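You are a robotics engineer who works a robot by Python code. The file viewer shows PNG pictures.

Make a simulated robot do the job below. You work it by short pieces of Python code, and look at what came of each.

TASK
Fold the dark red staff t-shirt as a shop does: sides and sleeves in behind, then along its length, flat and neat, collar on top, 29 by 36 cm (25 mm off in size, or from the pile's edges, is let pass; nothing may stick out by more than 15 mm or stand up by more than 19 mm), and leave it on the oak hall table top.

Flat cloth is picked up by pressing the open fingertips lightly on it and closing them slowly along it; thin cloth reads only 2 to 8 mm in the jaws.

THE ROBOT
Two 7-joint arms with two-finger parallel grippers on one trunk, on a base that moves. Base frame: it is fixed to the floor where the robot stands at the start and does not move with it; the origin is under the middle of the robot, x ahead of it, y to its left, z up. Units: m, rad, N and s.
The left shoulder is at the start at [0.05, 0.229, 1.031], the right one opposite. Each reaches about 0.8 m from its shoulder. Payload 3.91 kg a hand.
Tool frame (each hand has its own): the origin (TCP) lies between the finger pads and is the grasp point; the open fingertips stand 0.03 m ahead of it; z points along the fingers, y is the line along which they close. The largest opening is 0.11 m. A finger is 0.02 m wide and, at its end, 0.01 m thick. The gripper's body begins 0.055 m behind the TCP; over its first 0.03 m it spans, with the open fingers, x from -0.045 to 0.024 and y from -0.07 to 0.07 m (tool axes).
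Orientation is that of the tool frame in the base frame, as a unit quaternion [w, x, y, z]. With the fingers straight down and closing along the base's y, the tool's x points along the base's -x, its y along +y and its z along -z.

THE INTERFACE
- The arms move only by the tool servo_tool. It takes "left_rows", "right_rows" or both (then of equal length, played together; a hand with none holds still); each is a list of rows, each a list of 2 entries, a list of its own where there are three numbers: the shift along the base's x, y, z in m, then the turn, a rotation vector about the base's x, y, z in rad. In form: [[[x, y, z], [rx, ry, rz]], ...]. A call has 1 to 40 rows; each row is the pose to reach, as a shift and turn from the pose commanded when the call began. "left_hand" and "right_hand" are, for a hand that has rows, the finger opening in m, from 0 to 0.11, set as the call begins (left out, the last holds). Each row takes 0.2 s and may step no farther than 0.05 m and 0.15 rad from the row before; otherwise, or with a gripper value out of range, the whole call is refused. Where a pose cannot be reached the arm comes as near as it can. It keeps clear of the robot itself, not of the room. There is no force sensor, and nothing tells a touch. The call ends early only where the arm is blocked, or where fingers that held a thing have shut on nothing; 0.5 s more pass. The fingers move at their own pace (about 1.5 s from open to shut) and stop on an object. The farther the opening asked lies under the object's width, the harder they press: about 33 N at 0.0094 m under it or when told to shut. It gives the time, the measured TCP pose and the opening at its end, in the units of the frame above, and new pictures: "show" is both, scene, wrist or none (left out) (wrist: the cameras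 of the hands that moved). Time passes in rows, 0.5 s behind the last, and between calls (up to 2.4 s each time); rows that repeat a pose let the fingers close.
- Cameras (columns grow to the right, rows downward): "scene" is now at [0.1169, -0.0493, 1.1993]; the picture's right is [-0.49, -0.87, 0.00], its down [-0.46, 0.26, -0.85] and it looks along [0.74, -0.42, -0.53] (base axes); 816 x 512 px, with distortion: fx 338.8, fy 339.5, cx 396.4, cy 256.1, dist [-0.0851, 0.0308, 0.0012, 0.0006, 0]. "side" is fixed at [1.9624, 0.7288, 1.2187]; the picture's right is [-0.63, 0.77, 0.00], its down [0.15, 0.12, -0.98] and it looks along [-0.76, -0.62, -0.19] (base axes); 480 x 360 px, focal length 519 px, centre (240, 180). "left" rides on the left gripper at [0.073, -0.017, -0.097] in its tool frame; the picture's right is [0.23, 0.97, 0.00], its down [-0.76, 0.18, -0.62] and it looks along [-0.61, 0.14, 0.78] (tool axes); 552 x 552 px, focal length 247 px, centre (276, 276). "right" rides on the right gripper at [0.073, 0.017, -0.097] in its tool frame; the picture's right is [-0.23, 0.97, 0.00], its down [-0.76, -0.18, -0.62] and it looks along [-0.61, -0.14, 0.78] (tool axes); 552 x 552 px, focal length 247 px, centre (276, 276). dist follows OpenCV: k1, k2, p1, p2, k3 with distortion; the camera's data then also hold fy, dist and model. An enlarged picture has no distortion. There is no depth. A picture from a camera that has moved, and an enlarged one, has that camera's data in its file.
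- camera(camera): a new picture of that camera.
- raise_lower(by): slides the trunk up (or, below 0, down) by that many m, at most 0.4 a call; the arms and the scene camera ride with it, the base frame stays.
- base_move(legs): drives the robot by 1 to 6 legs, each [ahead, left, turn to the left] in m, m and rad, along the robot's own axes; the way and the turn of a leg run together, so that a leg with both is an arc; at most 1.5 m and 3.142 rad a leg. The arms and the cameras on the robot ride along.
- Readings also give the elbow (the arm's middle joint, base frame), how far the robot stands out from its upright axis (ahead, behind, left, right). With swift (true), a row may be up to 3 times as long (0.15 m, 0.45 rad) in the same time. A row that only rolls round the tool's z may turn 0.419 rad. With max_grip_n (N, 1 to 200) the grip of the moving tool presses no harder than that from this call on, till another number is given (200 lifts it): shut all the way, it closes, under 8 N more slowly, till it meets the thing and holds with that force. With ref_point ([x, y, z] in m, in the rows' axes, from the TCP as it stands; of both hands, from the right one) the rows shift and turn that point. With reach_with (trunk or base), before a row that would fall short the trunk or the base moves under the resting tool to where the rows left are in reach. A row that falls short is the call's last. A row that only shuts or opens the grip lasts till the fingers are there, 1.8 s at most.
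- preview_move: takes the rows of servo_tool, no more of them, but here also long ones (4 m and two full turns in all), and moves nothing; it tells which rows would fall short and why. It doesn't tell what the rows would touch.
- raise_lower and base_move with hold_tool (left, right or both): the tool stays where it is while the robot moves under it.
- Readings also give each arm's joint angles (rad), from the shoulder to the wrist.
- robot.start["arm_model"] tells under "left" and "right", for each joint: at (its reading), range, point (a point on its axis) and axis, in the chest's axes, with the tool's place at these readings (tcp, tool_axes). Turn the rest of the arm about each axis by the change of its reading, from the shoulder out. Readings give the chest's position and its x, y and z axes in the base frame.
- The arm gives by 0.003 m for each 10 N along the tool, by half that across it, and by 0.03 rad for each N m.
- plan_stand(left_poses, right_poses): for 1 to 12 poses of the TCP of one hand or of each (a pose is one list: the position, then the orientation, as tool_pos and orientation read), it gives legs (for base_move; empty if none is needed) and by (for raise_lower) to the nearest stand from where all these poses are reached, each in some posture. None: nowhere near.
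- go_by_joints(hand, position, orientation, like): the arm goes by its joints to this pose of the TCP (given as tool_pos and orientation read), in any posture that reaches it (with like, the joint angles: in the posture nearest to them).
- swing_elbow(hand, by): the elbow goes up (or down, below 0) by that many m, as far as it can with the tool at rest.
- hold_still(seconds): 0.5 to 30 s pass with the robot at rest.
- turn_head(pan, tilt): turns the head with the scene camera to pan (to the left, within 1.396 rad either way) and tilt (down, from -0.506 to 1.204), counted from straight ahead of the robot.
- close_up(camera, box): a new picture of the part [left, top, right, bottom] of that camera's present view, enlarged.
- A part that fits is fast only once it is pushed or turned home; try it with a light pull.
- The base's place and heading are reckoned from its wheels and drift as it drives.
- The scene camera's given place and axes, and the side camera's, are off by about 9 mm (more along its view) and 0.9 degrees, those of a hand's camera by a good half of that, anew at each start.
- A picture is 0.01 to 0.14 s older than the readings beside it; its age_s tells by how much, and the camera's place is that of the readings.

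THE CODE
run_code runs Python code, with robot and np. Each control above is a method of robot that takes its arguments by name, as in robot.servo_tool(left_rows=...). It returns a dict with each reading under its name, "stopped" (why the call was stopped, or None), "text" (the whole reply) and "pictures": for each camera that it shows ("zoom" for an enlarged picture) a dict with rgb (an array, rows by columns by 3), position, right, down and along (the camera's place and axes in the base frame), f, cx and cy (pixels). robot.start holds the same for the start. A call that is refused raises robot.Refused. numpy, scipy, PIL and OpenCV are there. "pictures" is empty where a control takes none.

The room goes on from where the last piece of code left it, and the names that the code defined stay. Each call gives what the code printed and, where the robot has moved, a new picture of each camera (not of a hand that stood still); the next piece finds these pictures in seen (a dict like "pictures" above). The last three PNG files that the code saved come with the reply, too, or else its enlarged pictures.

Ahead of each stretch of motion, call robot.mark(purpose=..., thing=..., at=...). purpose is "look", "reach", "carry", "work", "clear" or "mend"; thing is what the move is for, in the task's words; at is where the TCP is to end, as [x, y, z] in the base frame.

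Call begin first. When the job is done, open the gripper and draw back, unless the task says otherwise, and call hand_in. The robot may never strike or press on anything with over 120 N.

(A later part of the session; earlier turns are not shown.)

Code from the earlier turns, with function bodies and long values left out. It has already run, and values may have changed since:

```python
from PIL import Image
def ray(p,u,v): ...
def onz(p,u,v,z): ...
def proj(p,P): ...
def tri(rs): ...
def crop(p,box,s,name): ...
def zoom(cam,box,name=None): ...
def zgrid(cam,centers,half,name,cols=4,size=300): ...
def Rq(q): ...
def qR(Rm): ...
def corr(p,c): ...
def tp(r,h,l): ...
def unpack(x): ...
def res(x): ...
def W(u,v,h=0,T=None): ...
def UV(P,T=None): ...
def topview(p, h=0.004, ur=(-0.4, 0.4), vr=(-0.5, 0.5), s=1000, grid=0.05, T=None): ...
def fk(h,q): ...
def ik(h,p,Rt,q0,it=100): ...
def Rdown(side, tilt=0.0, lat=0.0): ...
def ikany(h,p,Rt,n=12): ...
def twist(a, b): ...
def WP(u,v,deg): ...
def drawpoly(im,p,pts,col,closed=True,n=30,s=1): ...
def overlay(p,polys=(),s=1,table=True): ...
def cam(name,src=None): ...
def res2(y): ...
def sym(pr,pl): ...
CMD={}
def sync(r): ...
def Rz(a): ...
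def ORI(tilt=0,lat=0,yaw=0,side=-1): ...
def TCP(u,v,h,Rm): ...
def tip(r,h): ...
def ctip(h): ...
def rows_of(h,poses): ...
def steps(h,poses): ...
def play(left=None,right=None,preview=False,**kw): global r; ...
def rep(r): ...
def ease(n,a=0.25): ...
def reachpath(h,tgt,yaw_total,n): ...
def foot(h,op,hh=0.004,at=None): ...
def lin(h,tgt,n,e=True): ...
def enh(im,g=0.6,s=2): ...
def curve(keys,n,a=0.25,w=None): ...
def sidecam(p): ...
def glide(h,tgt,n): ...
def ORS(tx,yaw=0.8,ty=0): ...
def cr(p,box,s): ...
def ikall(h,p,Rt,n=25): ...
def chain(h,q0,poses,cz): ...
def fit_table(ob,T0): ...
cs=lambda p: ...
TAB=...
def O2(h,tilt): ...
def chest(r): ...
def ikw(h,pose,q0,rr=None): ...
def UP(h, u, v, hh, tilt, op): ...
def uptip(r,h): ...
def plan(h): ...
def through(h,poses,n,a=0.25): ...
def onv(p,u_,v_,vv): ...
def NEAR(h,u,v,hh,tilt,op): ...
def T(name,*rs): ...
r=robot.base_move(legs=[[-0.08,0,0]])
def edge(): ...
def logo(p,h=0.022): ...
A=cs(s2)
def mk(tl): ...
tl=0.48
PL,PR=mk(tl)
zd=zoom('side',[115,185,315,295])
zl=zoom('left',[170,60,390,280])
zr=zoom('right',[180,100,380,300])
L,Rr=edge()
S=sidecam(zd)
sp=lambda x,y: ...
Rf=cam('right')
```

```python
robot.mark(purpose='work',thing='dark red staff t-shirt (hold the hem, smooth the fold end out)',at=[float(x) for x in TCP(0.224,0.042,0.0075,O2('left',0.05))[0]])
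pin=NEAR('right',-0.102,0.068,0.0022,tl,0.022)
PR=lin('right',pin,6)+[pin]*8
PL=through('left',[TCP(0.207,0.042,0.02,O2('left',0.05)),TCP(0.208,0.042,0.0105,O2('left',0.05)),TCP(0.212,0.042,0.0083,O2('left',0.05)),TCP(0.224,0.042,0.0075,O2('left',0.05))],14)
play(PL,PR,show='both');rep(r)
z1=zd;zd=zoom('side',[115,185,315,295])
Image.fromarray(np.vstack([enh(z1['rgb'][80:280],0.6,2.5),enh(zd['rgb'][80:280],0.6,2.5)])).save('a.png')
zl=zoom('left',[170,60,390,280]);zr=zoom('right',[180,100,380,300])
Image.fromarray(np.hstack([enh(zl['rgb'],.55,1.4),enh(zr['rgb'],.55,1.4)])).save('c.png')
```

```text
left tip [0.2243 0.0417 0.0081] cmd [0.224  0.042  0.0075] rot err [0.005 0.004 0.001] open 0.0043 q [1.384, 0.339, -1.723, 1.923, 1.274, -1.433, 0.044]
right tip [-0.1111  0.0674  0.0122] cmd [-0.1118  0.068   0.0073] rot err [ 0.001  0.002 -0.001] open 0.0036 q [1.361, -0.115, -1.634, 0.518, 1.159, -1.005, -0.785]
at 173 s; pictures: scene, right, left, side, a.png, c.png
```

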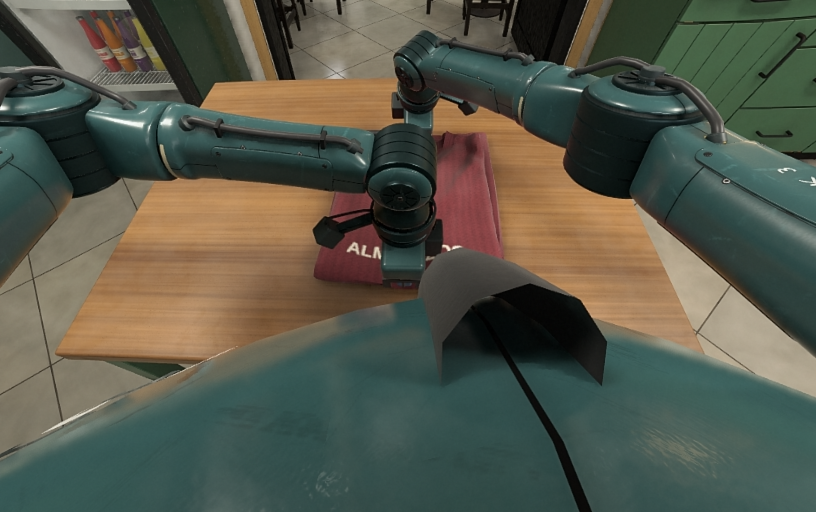

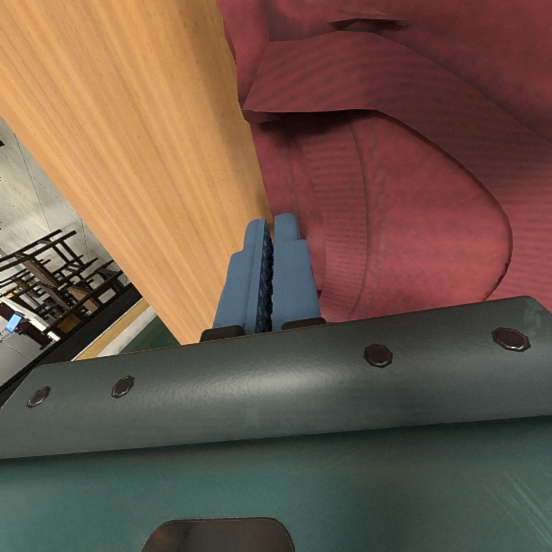

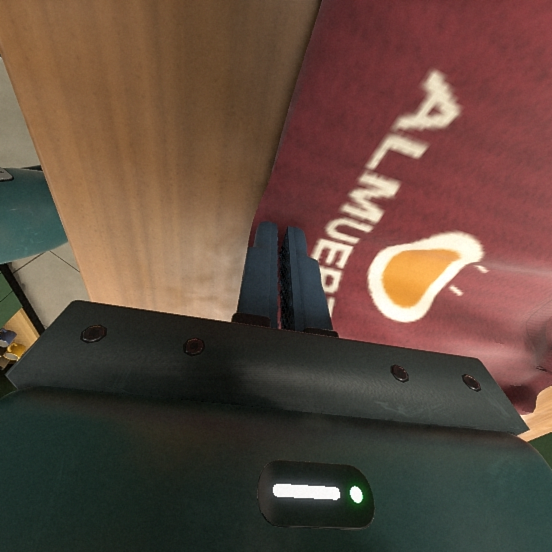

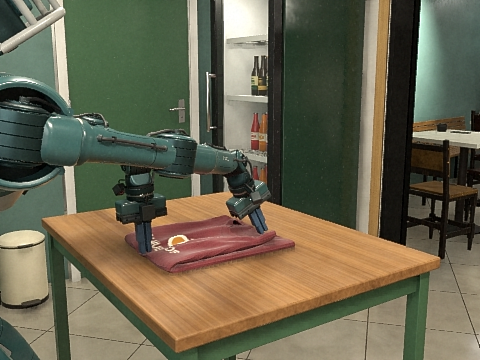

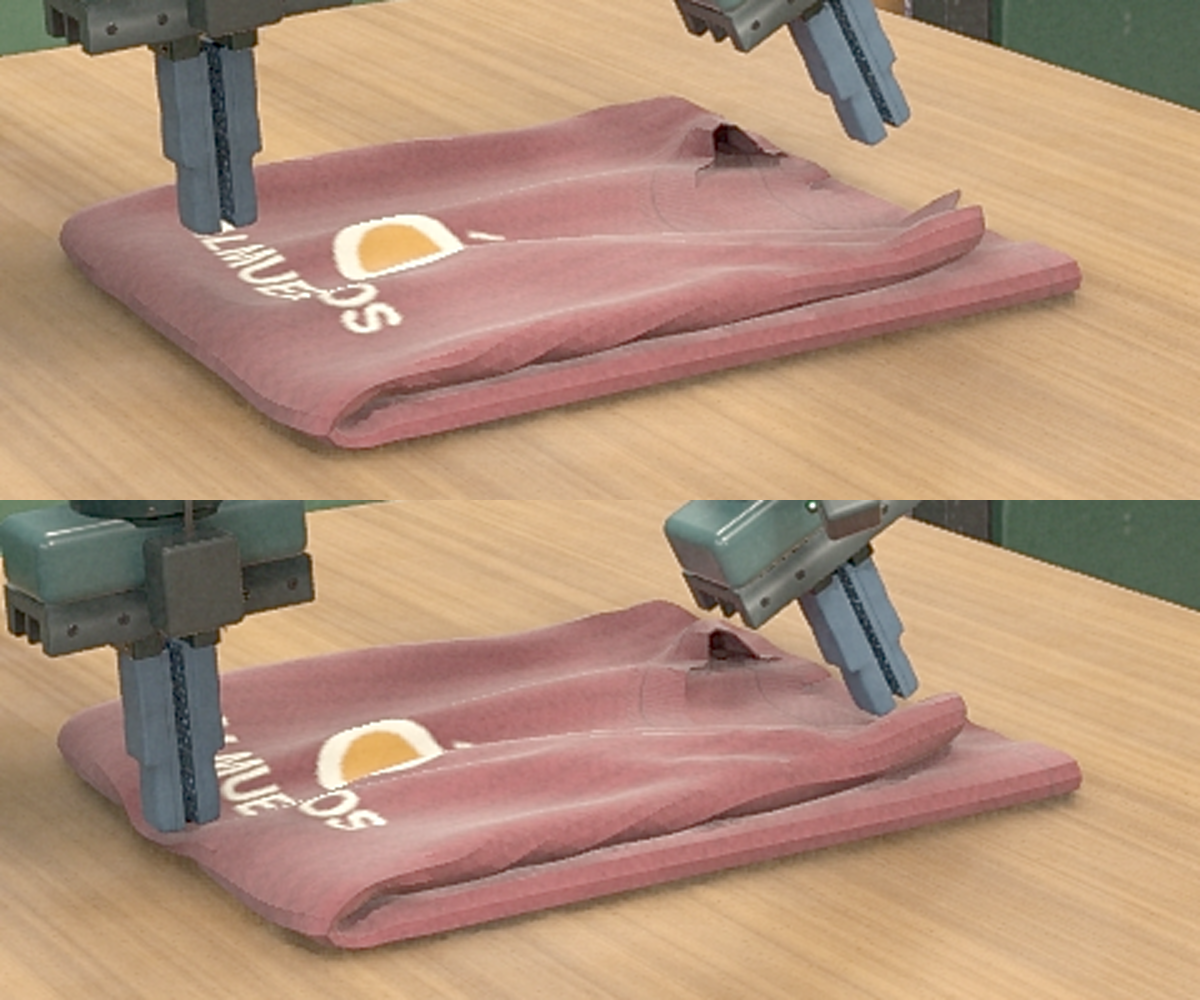

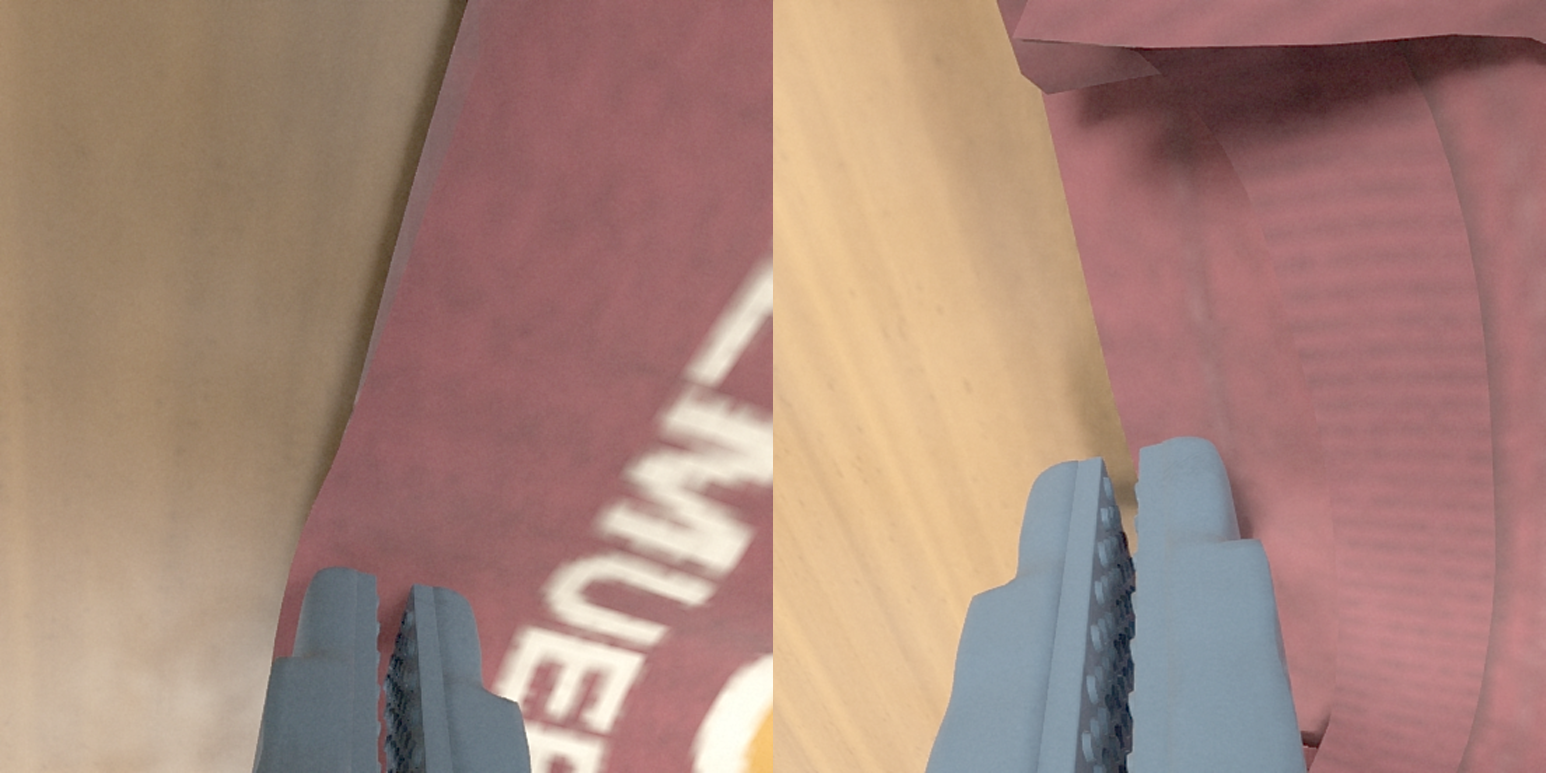

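```python
t2=0.42
PL=through('left',[TCP(0.224,0.041,0.03,O2('left',0.05)),TCP(0.18,0.02,0.07,O2('left',0.1)),TCP(0.02,-0.03,0.08,O2('left',t2-0.05)),NEAR('left',-0.045,-0.035,0.068,t2,0.022)],14)
PR=through('right',[NEAR('right',-0.102,0.068,0.03,tl,0.022),NEAR('right',-0.09,0.09,0.065,tl,0.022),NEAR('right',-0.055,0.165,0.068,t2,0.022)],10)
PL=[CMD['left']]*0+PL;PR=PR+[PR[-1]]*4
print(steps('left',PL),steps('right',PR))
q=play(PL,PR,preview=True)
if 'every row' in q['text']:
    robot.mark(purpose='reach',thing='dark red staff t-shirt (shoulders)',at=[float(x) for x in PL[-1][0]])
    play(PL,PR,show='both');rep(r)
    zd=zoom('side',[115,185,315,295]);Image.fromarray(enh(zd['rgb'][60:300],0.6,3)).save('a.png')
    s4=zoom('scene',[280,110,552,290]);Image.fromarray(enh(s4['rgb'],0.6,1.6)).save('b.png')
    zl=zoom('left',[150,70,390,310]);zr=zoom('right',[160,70,400,310])
    Image.fromarray(np.hstack([enh(zl['rgb'],.55,1.4),enh(zr['rgb'],.55,1.4)])).save('c.png')
```

```text
(np.float64(0.0286), 0.053) (np.float64(0.019), 0.017)
every row is in reach
left tip [-0.0554 -0.0348  0.073 ] cmd [-0.055  -0.035   0.0725] rot err [-0.     0.002 -0.001] open 0.0043 q [1.506, 0.328, -1.646, 1.216, 1.201, -1.203, -0.604]
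right tip [-0.0642  0.1647  0.0728] cmd [-0.065   0.165   0.0725] rot err [ 0.001  0.003 -0.001] open 0.0041 q [1.511, 0.36, -1.656, 1.206, 1.215, -1.189, -0.625]
at 177 s; pictures: scene, right, left, side, a.png, b.png, c.png
```

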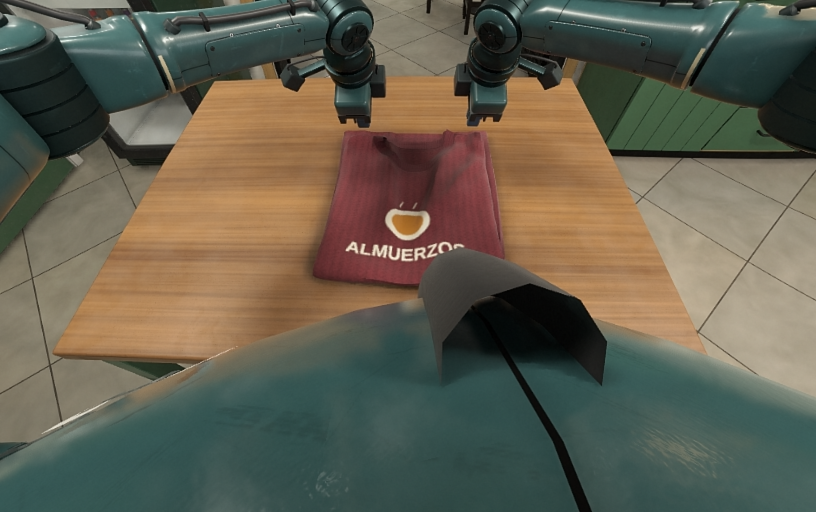

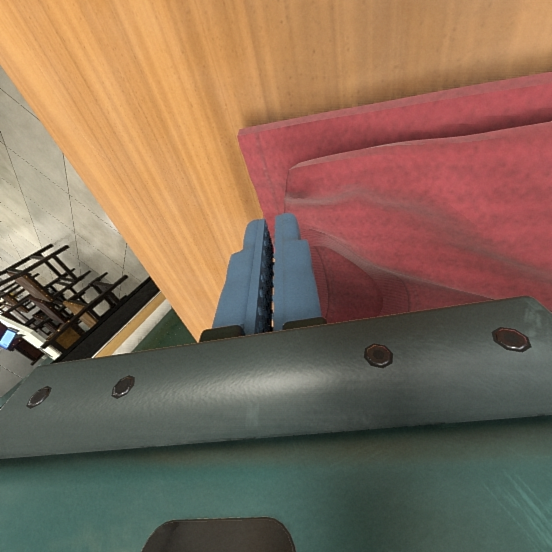

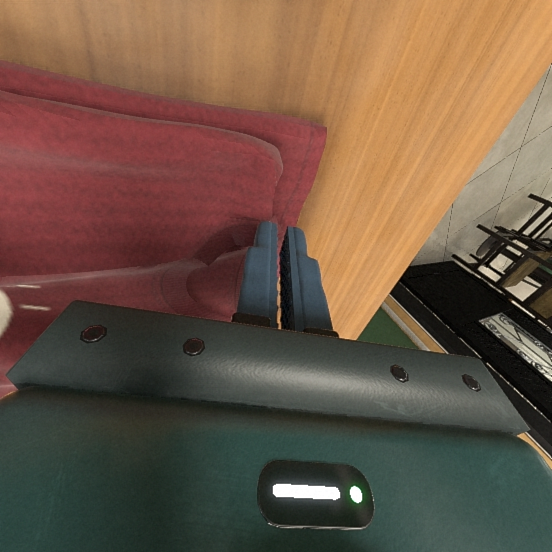

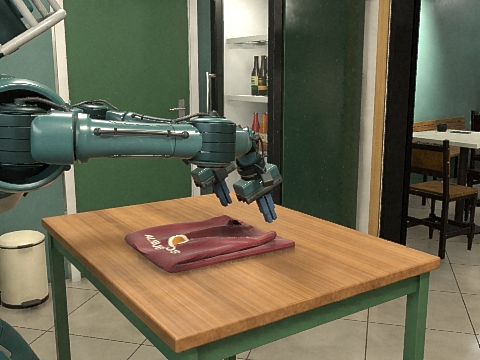

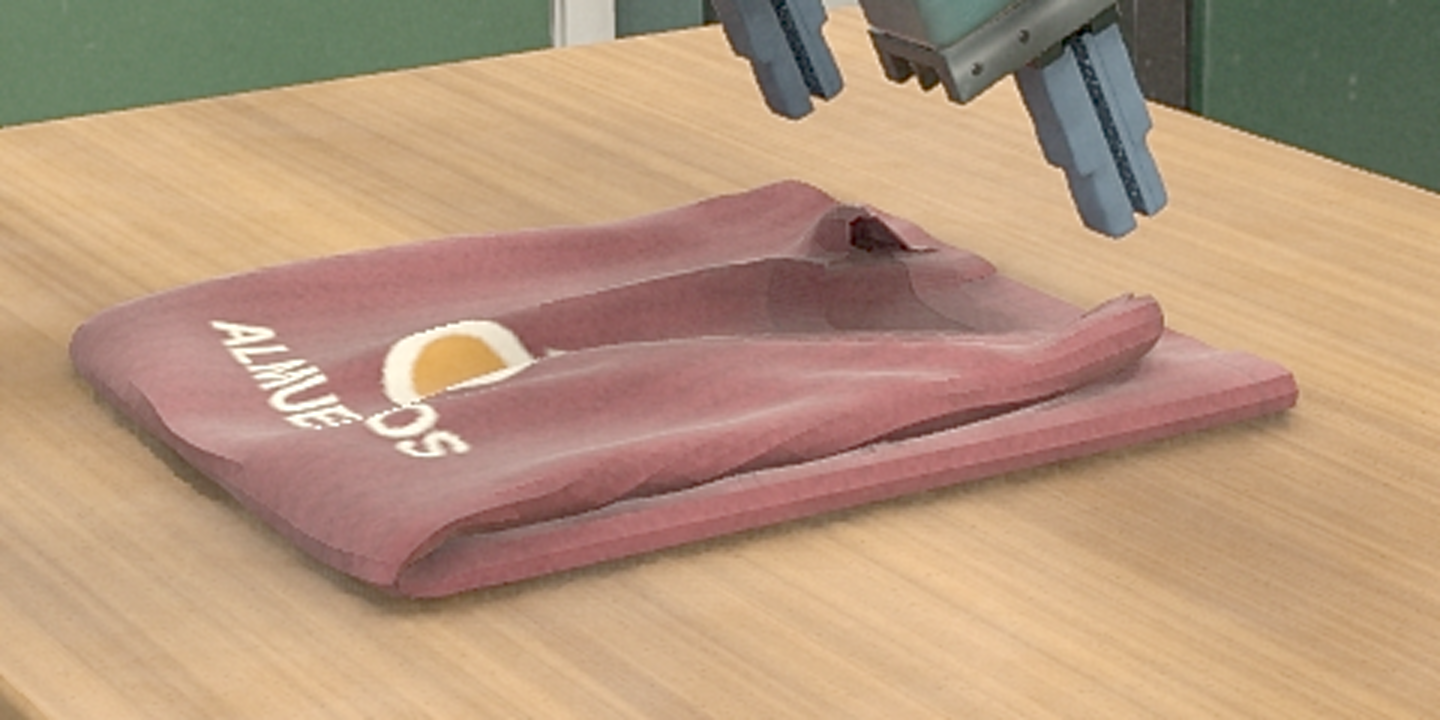

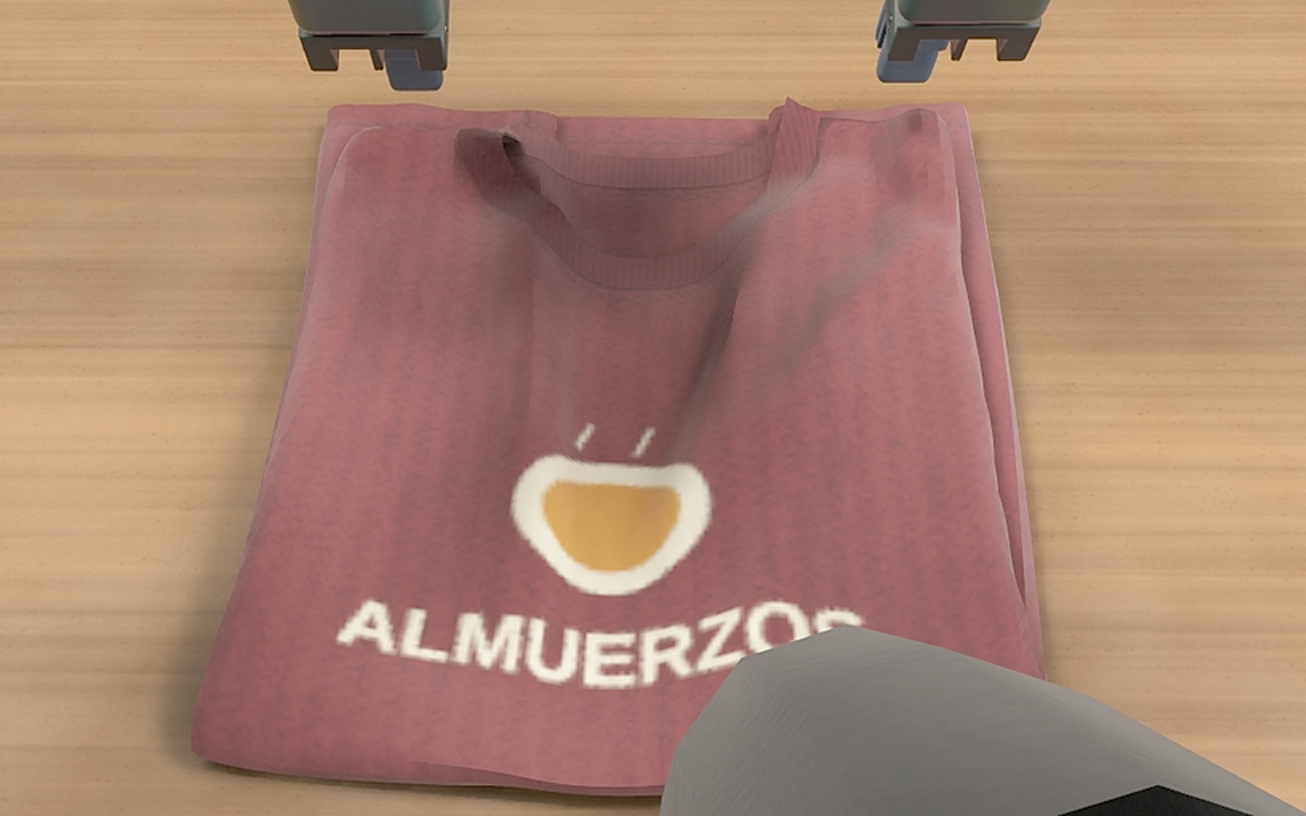

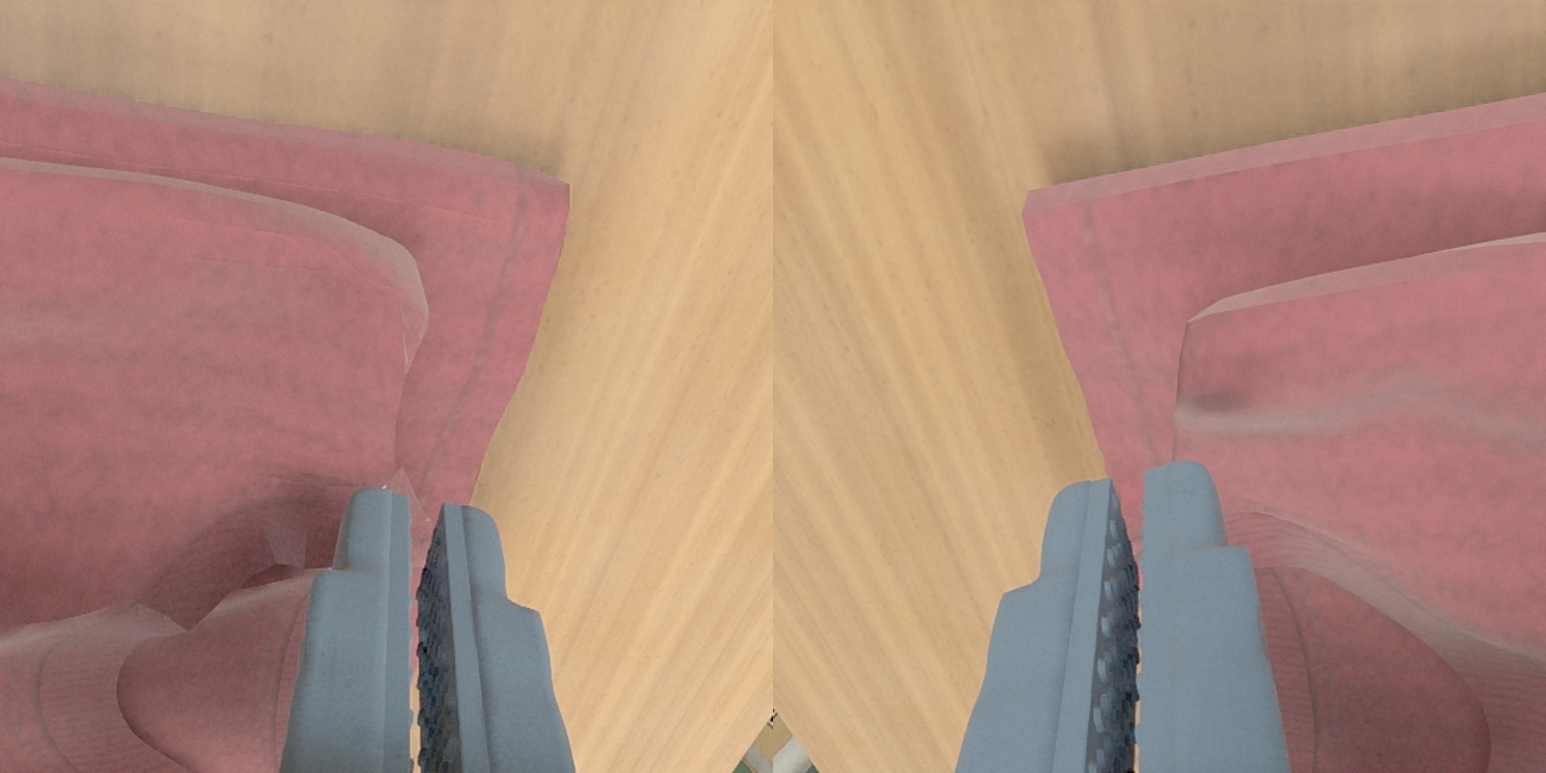

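```python
L,Rr=edge();S=sidecam(zd);A=cs(s4);sp=lambda x,y:ray(S,x/3,y/3+60);ap=lambda x,y:ray(A,x/1.6,y/1.6)
lp=lambda x,y:ray(L,x/1.4,y/1.4);rp=lambda x,y:ray(Rr,(x-773)/1.4,y/1.4)
T('R shoulder',sp(1152,297),ap(925,110),rp(1187,325))
T('R hem',sp(1290,375),ap(962,104),rp(1025,205))
T('R collar',sp(1133,292),ap(790,98))
T('L collar',sp(862,209),ap(505,136))
T('L shoulder',sp(792,181),ap(375,128),lp(402,310))
T('L hem',ap(331,106),lp(568,190))
T('A foot',sp(212,322),ap(339,642))
T('cup L',sp(470,321),ap(545,457))
T('fold L',sp(70,345),ap(192,748))
for px in[(192,748),(230,770),(340,782),(500,790),(660,796)]: print('sc fold',UV(onz(A,px[0]/1.6,px[1]/1.6,TAB['z']+0.008)).round(4))
# ridge heights from the side silhouette, with v read from the scene
for px,vv in[((800,258),0.012),((650,275),0.012),((740,338),0.10),((620,348),0.085),((900,338),0.125),((830,378),0.16),((450,236),-0.07),((630,222),-0.068)]:
    print(px,onv(S,px[0]/3,px[1]/3+60,vv).round(4))
Image.fromarray(enh(topview(A,0.026,(-0.14,0.27),(-0.13,0.24),2400),0.6,1)).save('a.png')
```

```text
R shoulder [-0.0646  0.1801  0.0437] [0.0031 0.0048 0.0069]
R hem [-0.1069  0.203   0.0163] [0.0018 0.0019 0.0032]
R collar [-0.0966  0.1234  0.0278] [0.0004 0.0004]
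L collar [-0.0592  0.0014  0.0369] [0.0005 0.0005]
L shoulder [-0.0661 -0.0583  0.0333] [0.0009 0.0042 0.0039]
L hem [-0.1123 -0.0832  0.0108] [0.0019 0.0019]
A foot [ 0.1889 -0.0435  0.0235] [0.0002 0.0002]
cup L [0.1174 0.0231 0.0309] [0.0031 0.0031]
fold L [ 0.2232 -0.0912  0.0091] [0.0006 0.0006]
sc fold [ 0.2219 -0.0915  0.008 ]
sc fold [ 0.2301 -0.0775  0.008 ]
sc fold [ 0.2341 -0.0406  0.008 ]
sc fold [0.2363 0.0121 0.008 ]
sc fold [0.2378 0.0641 0.008 ]
(800, 258) [-0.0246  0.012   0.0259]
(650, 275) [0.0404 0.012  0.0301]
(740, 338) [0.0556 0.1    0.0315]
(620, 348) [0.0945 0.085  0.0308]
(900, 338) [0.0059 0.125  0.0292]
(830, 378) [0.0573 0.16   0.0335]
(450, 236) [ 0.0801 -0.07    0.0319]
(630, 222) [ 0.003  -0.068   0.0258]
at 177 s; pictures: a.png
```

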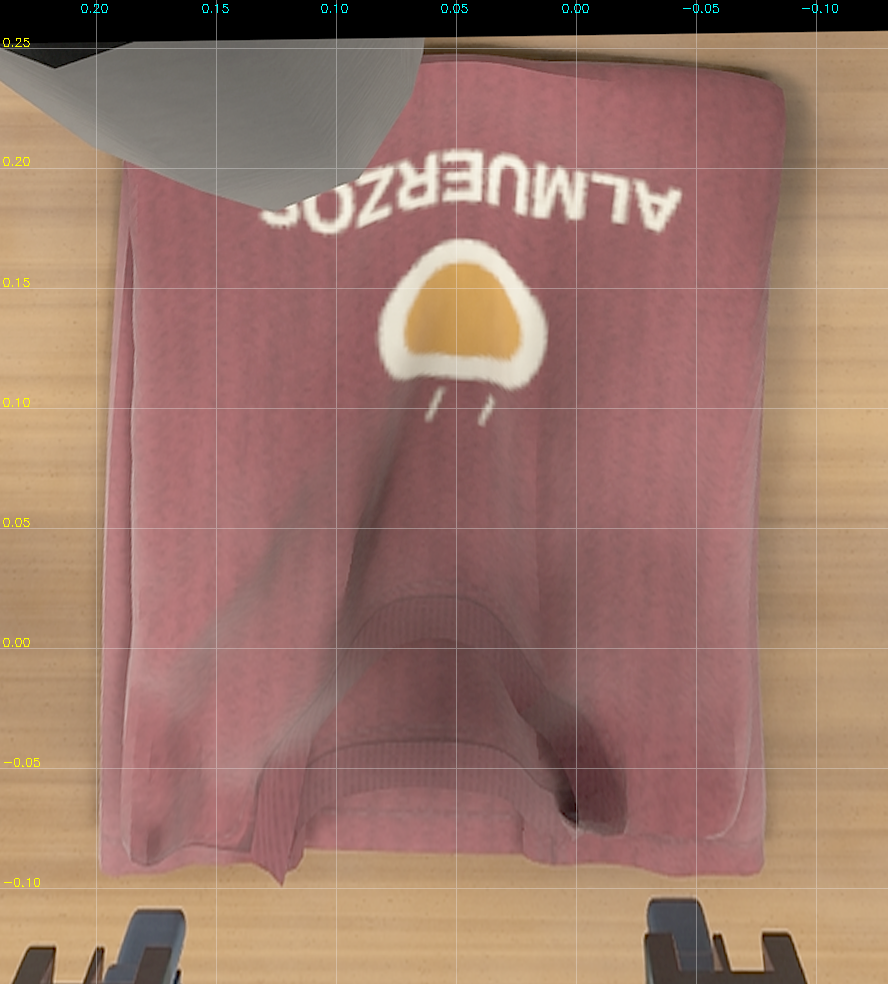

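```python
t3=0.3
K={'left':[(-0.040,-0.031,0.045),(-0.041,-0.031,0.026),(-0.043,-0.034,0.0195),(-0.049,-0.047,0.0185)],
   'right':[(-0.046,0.164,0.047),(-0.047,0.164,0.027),(-0.049,0.167,0.0205),(-0.055,0.179,0.0195)]}
P={h:through(h,[NEAR(h,u,v,hh,t3,0.022) for u,v,hh in K[h]],14) for h in K}
q=play(P['left'],P['right'],preview=True)
if 'every row' in q['text']:
    robot.mark(purpose='work',thing='dark red staff t-shirt (smooth the shoulders flat)',at=[float(x) for x in P['left'][-1][0]])
    play(P['left'],P['right'],show='both');rep(r)
    zd=zoom('side',[115,185,315,295]);Image.fromarray(enh(zd['rgb'][60:300],0.6,3)).save('a.png')
    s4=zoom('scene',[280,110,552,290]);Image.fromarray(enh(s4['rgb'],0.6,1.6)).save('b.png')
    zl=zoom('left',[150,70,390,310]);zr=zoom('right',[160,70,400,310])
    Image.fromarray(np.hstack([enh(zl['rgb'],.55,1.4),enh(zr['rgb'],.55,1.4)])).save('c.png')
```

```text
every row is in reach
left tip [-0.0593 -0.0467  0.022 ] cmd [-0.0595 -0.047   0.0218] rot err [0.003 0.002 0.   ] open 0.0043 q [1.424, 0.264, -1.648, 1.007, 1.292, -1.178, -0.763]
right tip [-0.0648  0.1787  0.023 ] cmd [-0.0655  0.179   0.0228] rot err [ 0.001  0.001 -0.003] open 0.0041 q [1.433, 0.304, -1.662, 1.014, 1.309, -1.171, -0.777]
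at 181 s; pictures: scene, right, left, side, a.png, b.png, c.png
```

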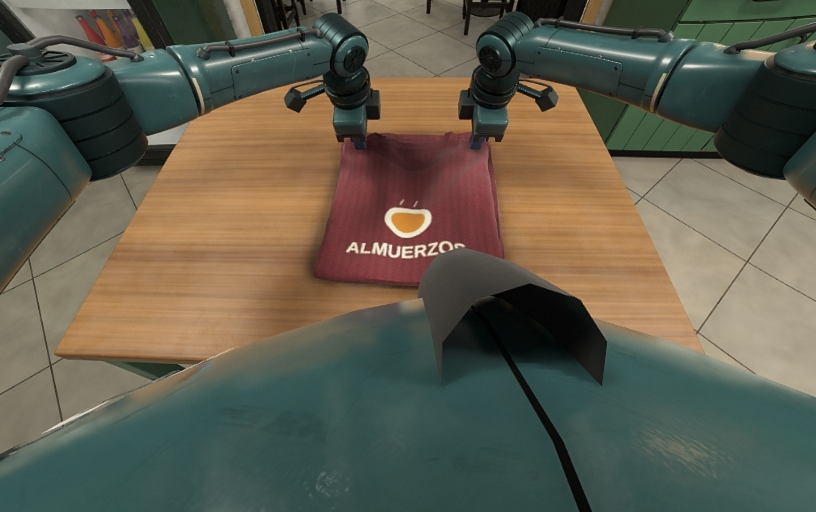

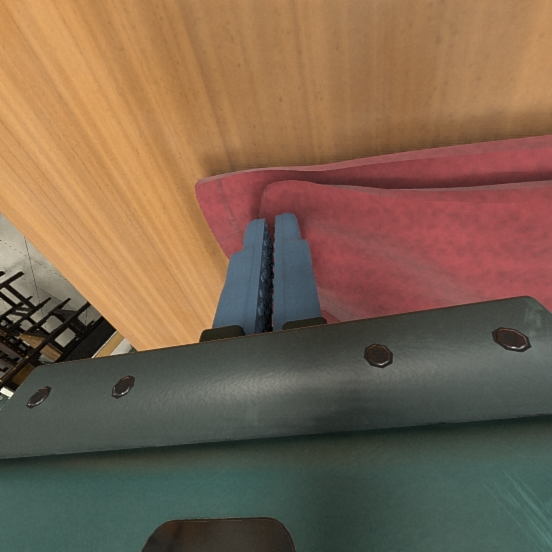

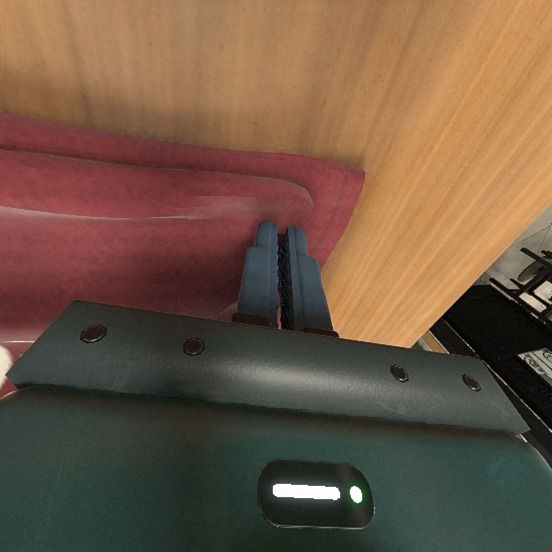

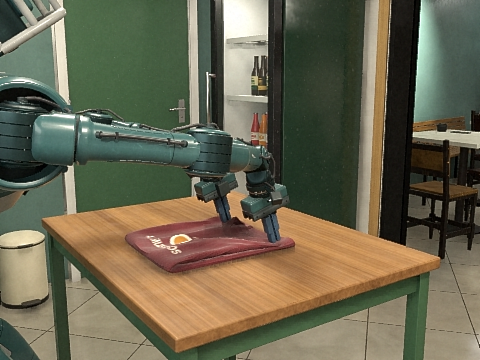

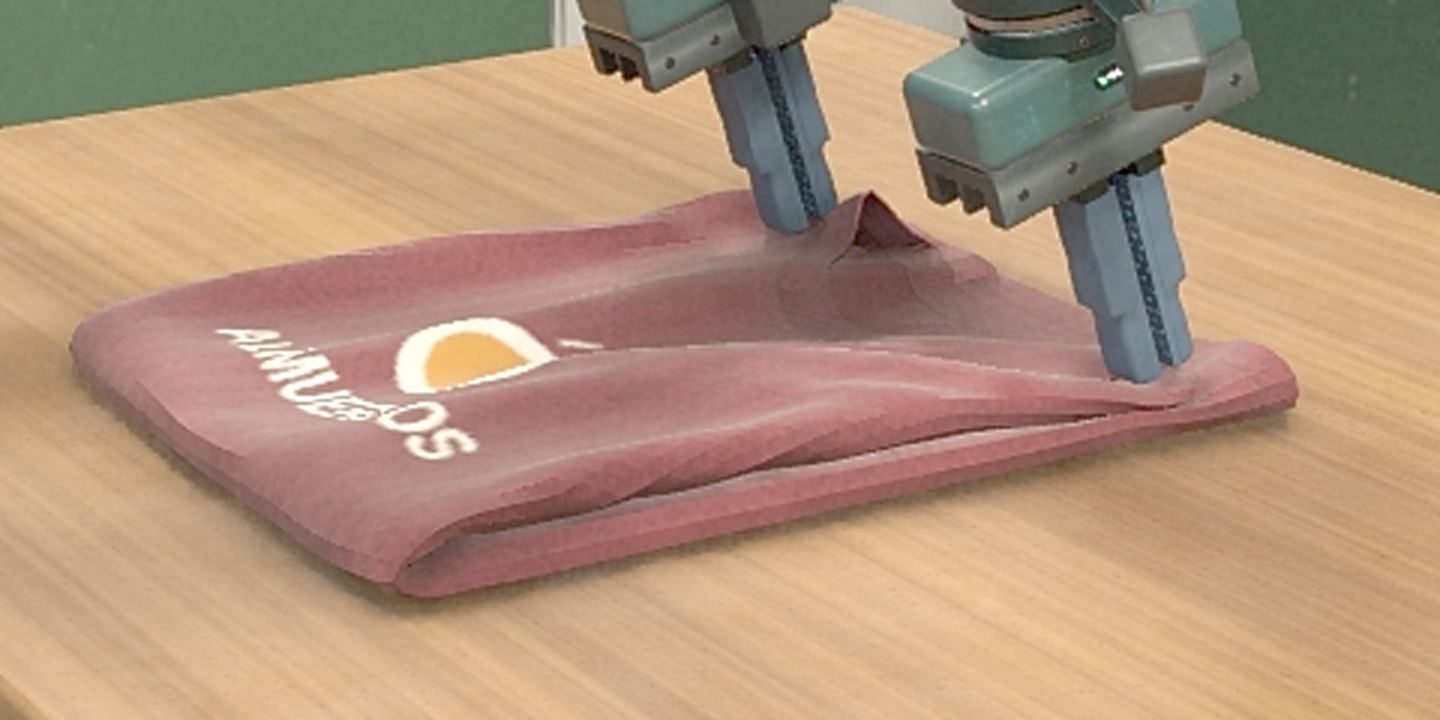

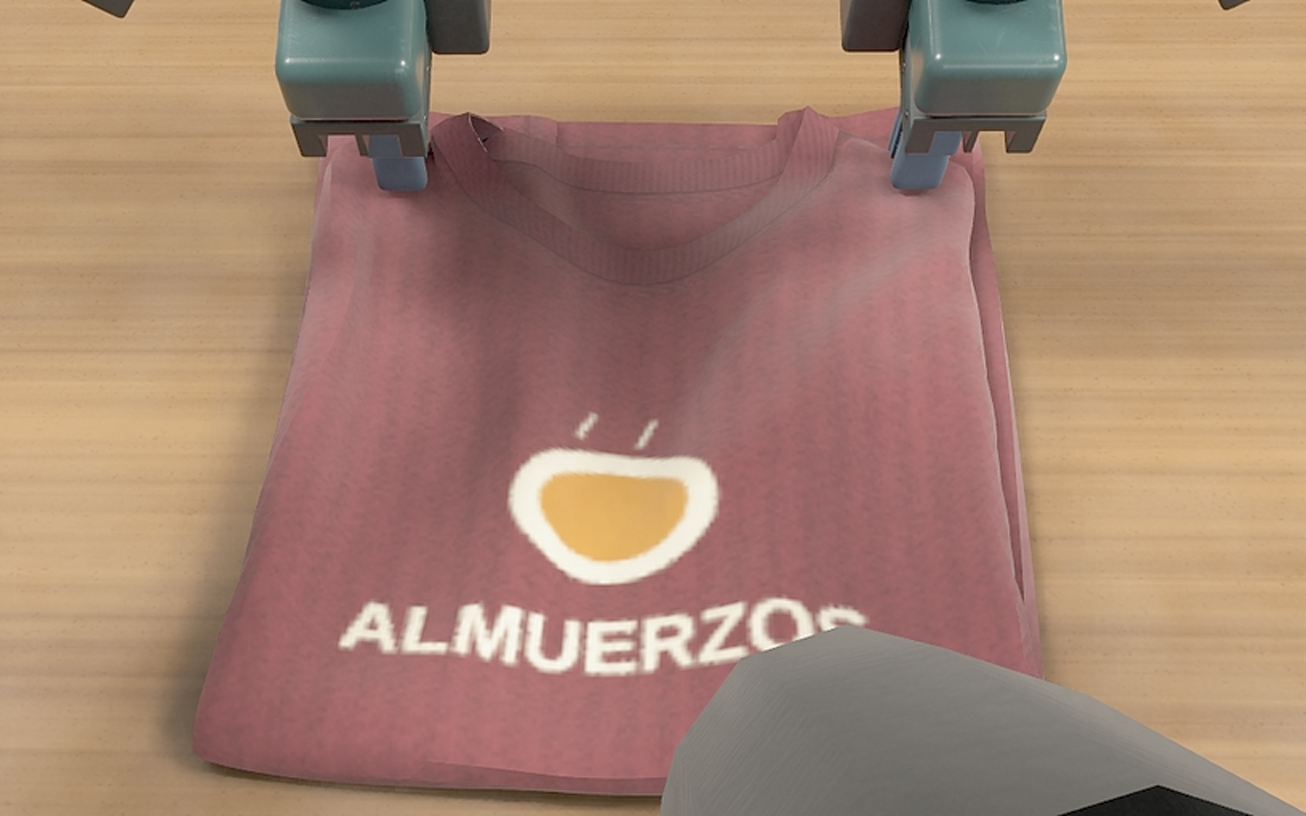

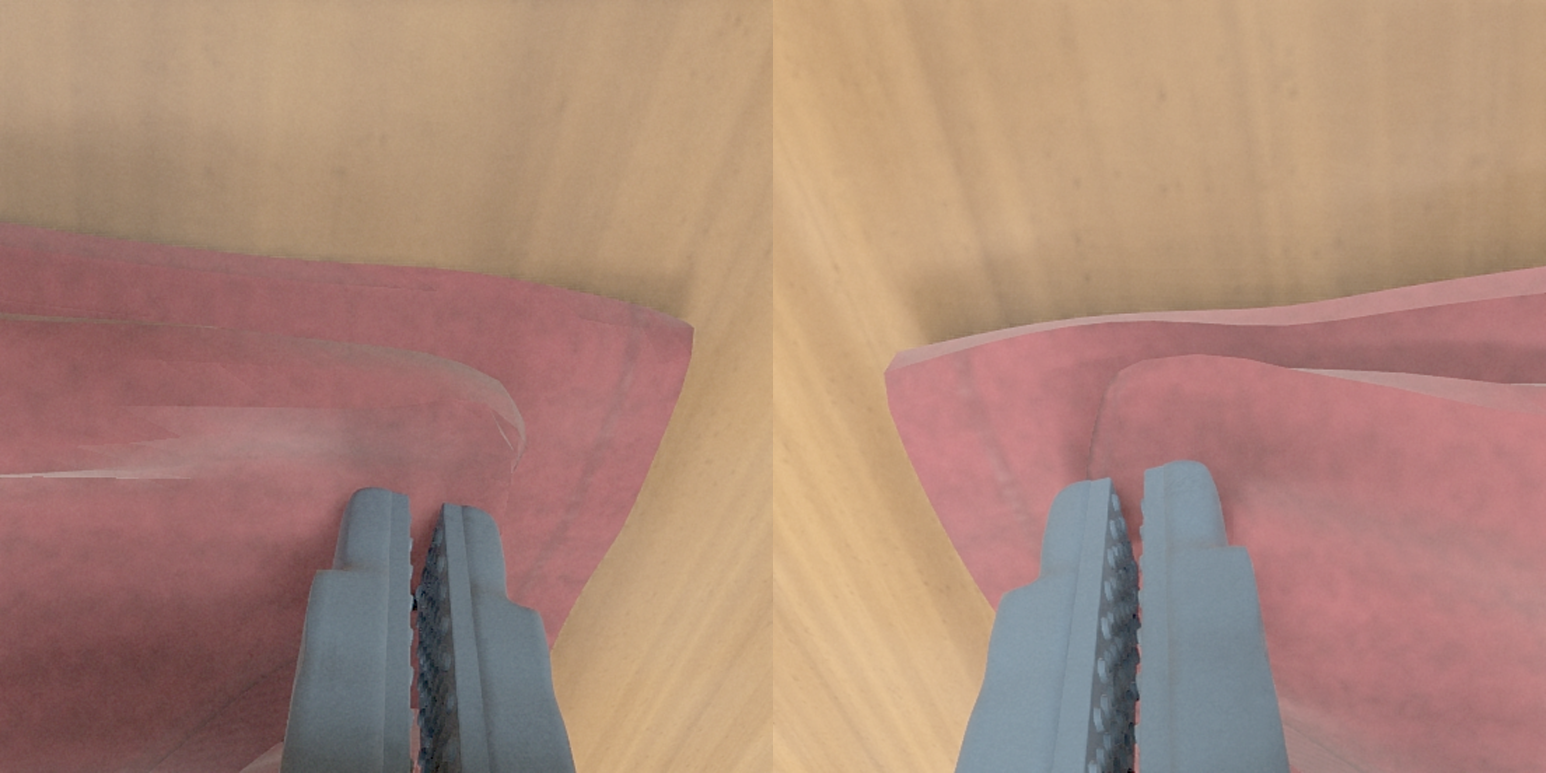

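```python
K={'left':[(-0.049,-0.047,0.0150),(-0.049,-0.047,0.028),(-0.044,-0.040,0.048),(-0.025,-0.018,0.056)],
   'right':[(-0.055,0.179,0.0160),(-0.055,0.179,0.029),(-0.054,0.180,0.05),(-0.05,0.182,0.07)]}
P={}
for h in K:
    dn=lin(h,NEAR(h,*K[h][0],t3,0.022),2);dn=dn+[dn[-1]]
    keep=CMD[h];CMD[h]=dn[-1];P[h]=dn+through(h,[NEAR(h,u,v,hh,t3,0.022) for u,v,hh in K[h][1:]],8);CMD[h]=keep
play(P['left'],P['right'],show='both');rep(r)
zd=zoom('side',[115,185,315,295]);z1=zoom('side',[210,200,290,260])
Image.fromarray(np.vstack([enh(zd['rgb'][60:300],0.6,3),enh(z1['rgb'][60:300],0.6,3)])).save('a.png')
s4=zoom('scene',[280,110,552,290]);Image.fromarray(enh(s4['rgb'],0.6,1.6)).save('b.png')
zl=zoom('left',[150,70,390,310]);zr=zoom('right',[160,70,400,310])
Image.fromarray(np.hstack([enh(zl['rgb'],.55,1.4),enh(zr['rgb'],.55,1.4)])).save('c.png')
```

```text
left tip [-0.0351 -0.0181  0.06  ] cmd [-0.0355 -0.018   0.0593] rot err [0.004 0.005 0.001] open 0.0043 q [1.48, 0.274, -1.623, 1.164, 1.276, -1.276, -0.635]
right tip [-0.0596  0.182   0.0737] cmd [-0.0605  0.182   0.0733] rot err [ 0.001  0.001 -0.003] open 0.0041 q [1.506, 0.351, -1.618, 1.103, 1.328, -1.269, -0.761]
at 185 s; pictures: scene, right, left, side, a.png, b.png, c.png
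```

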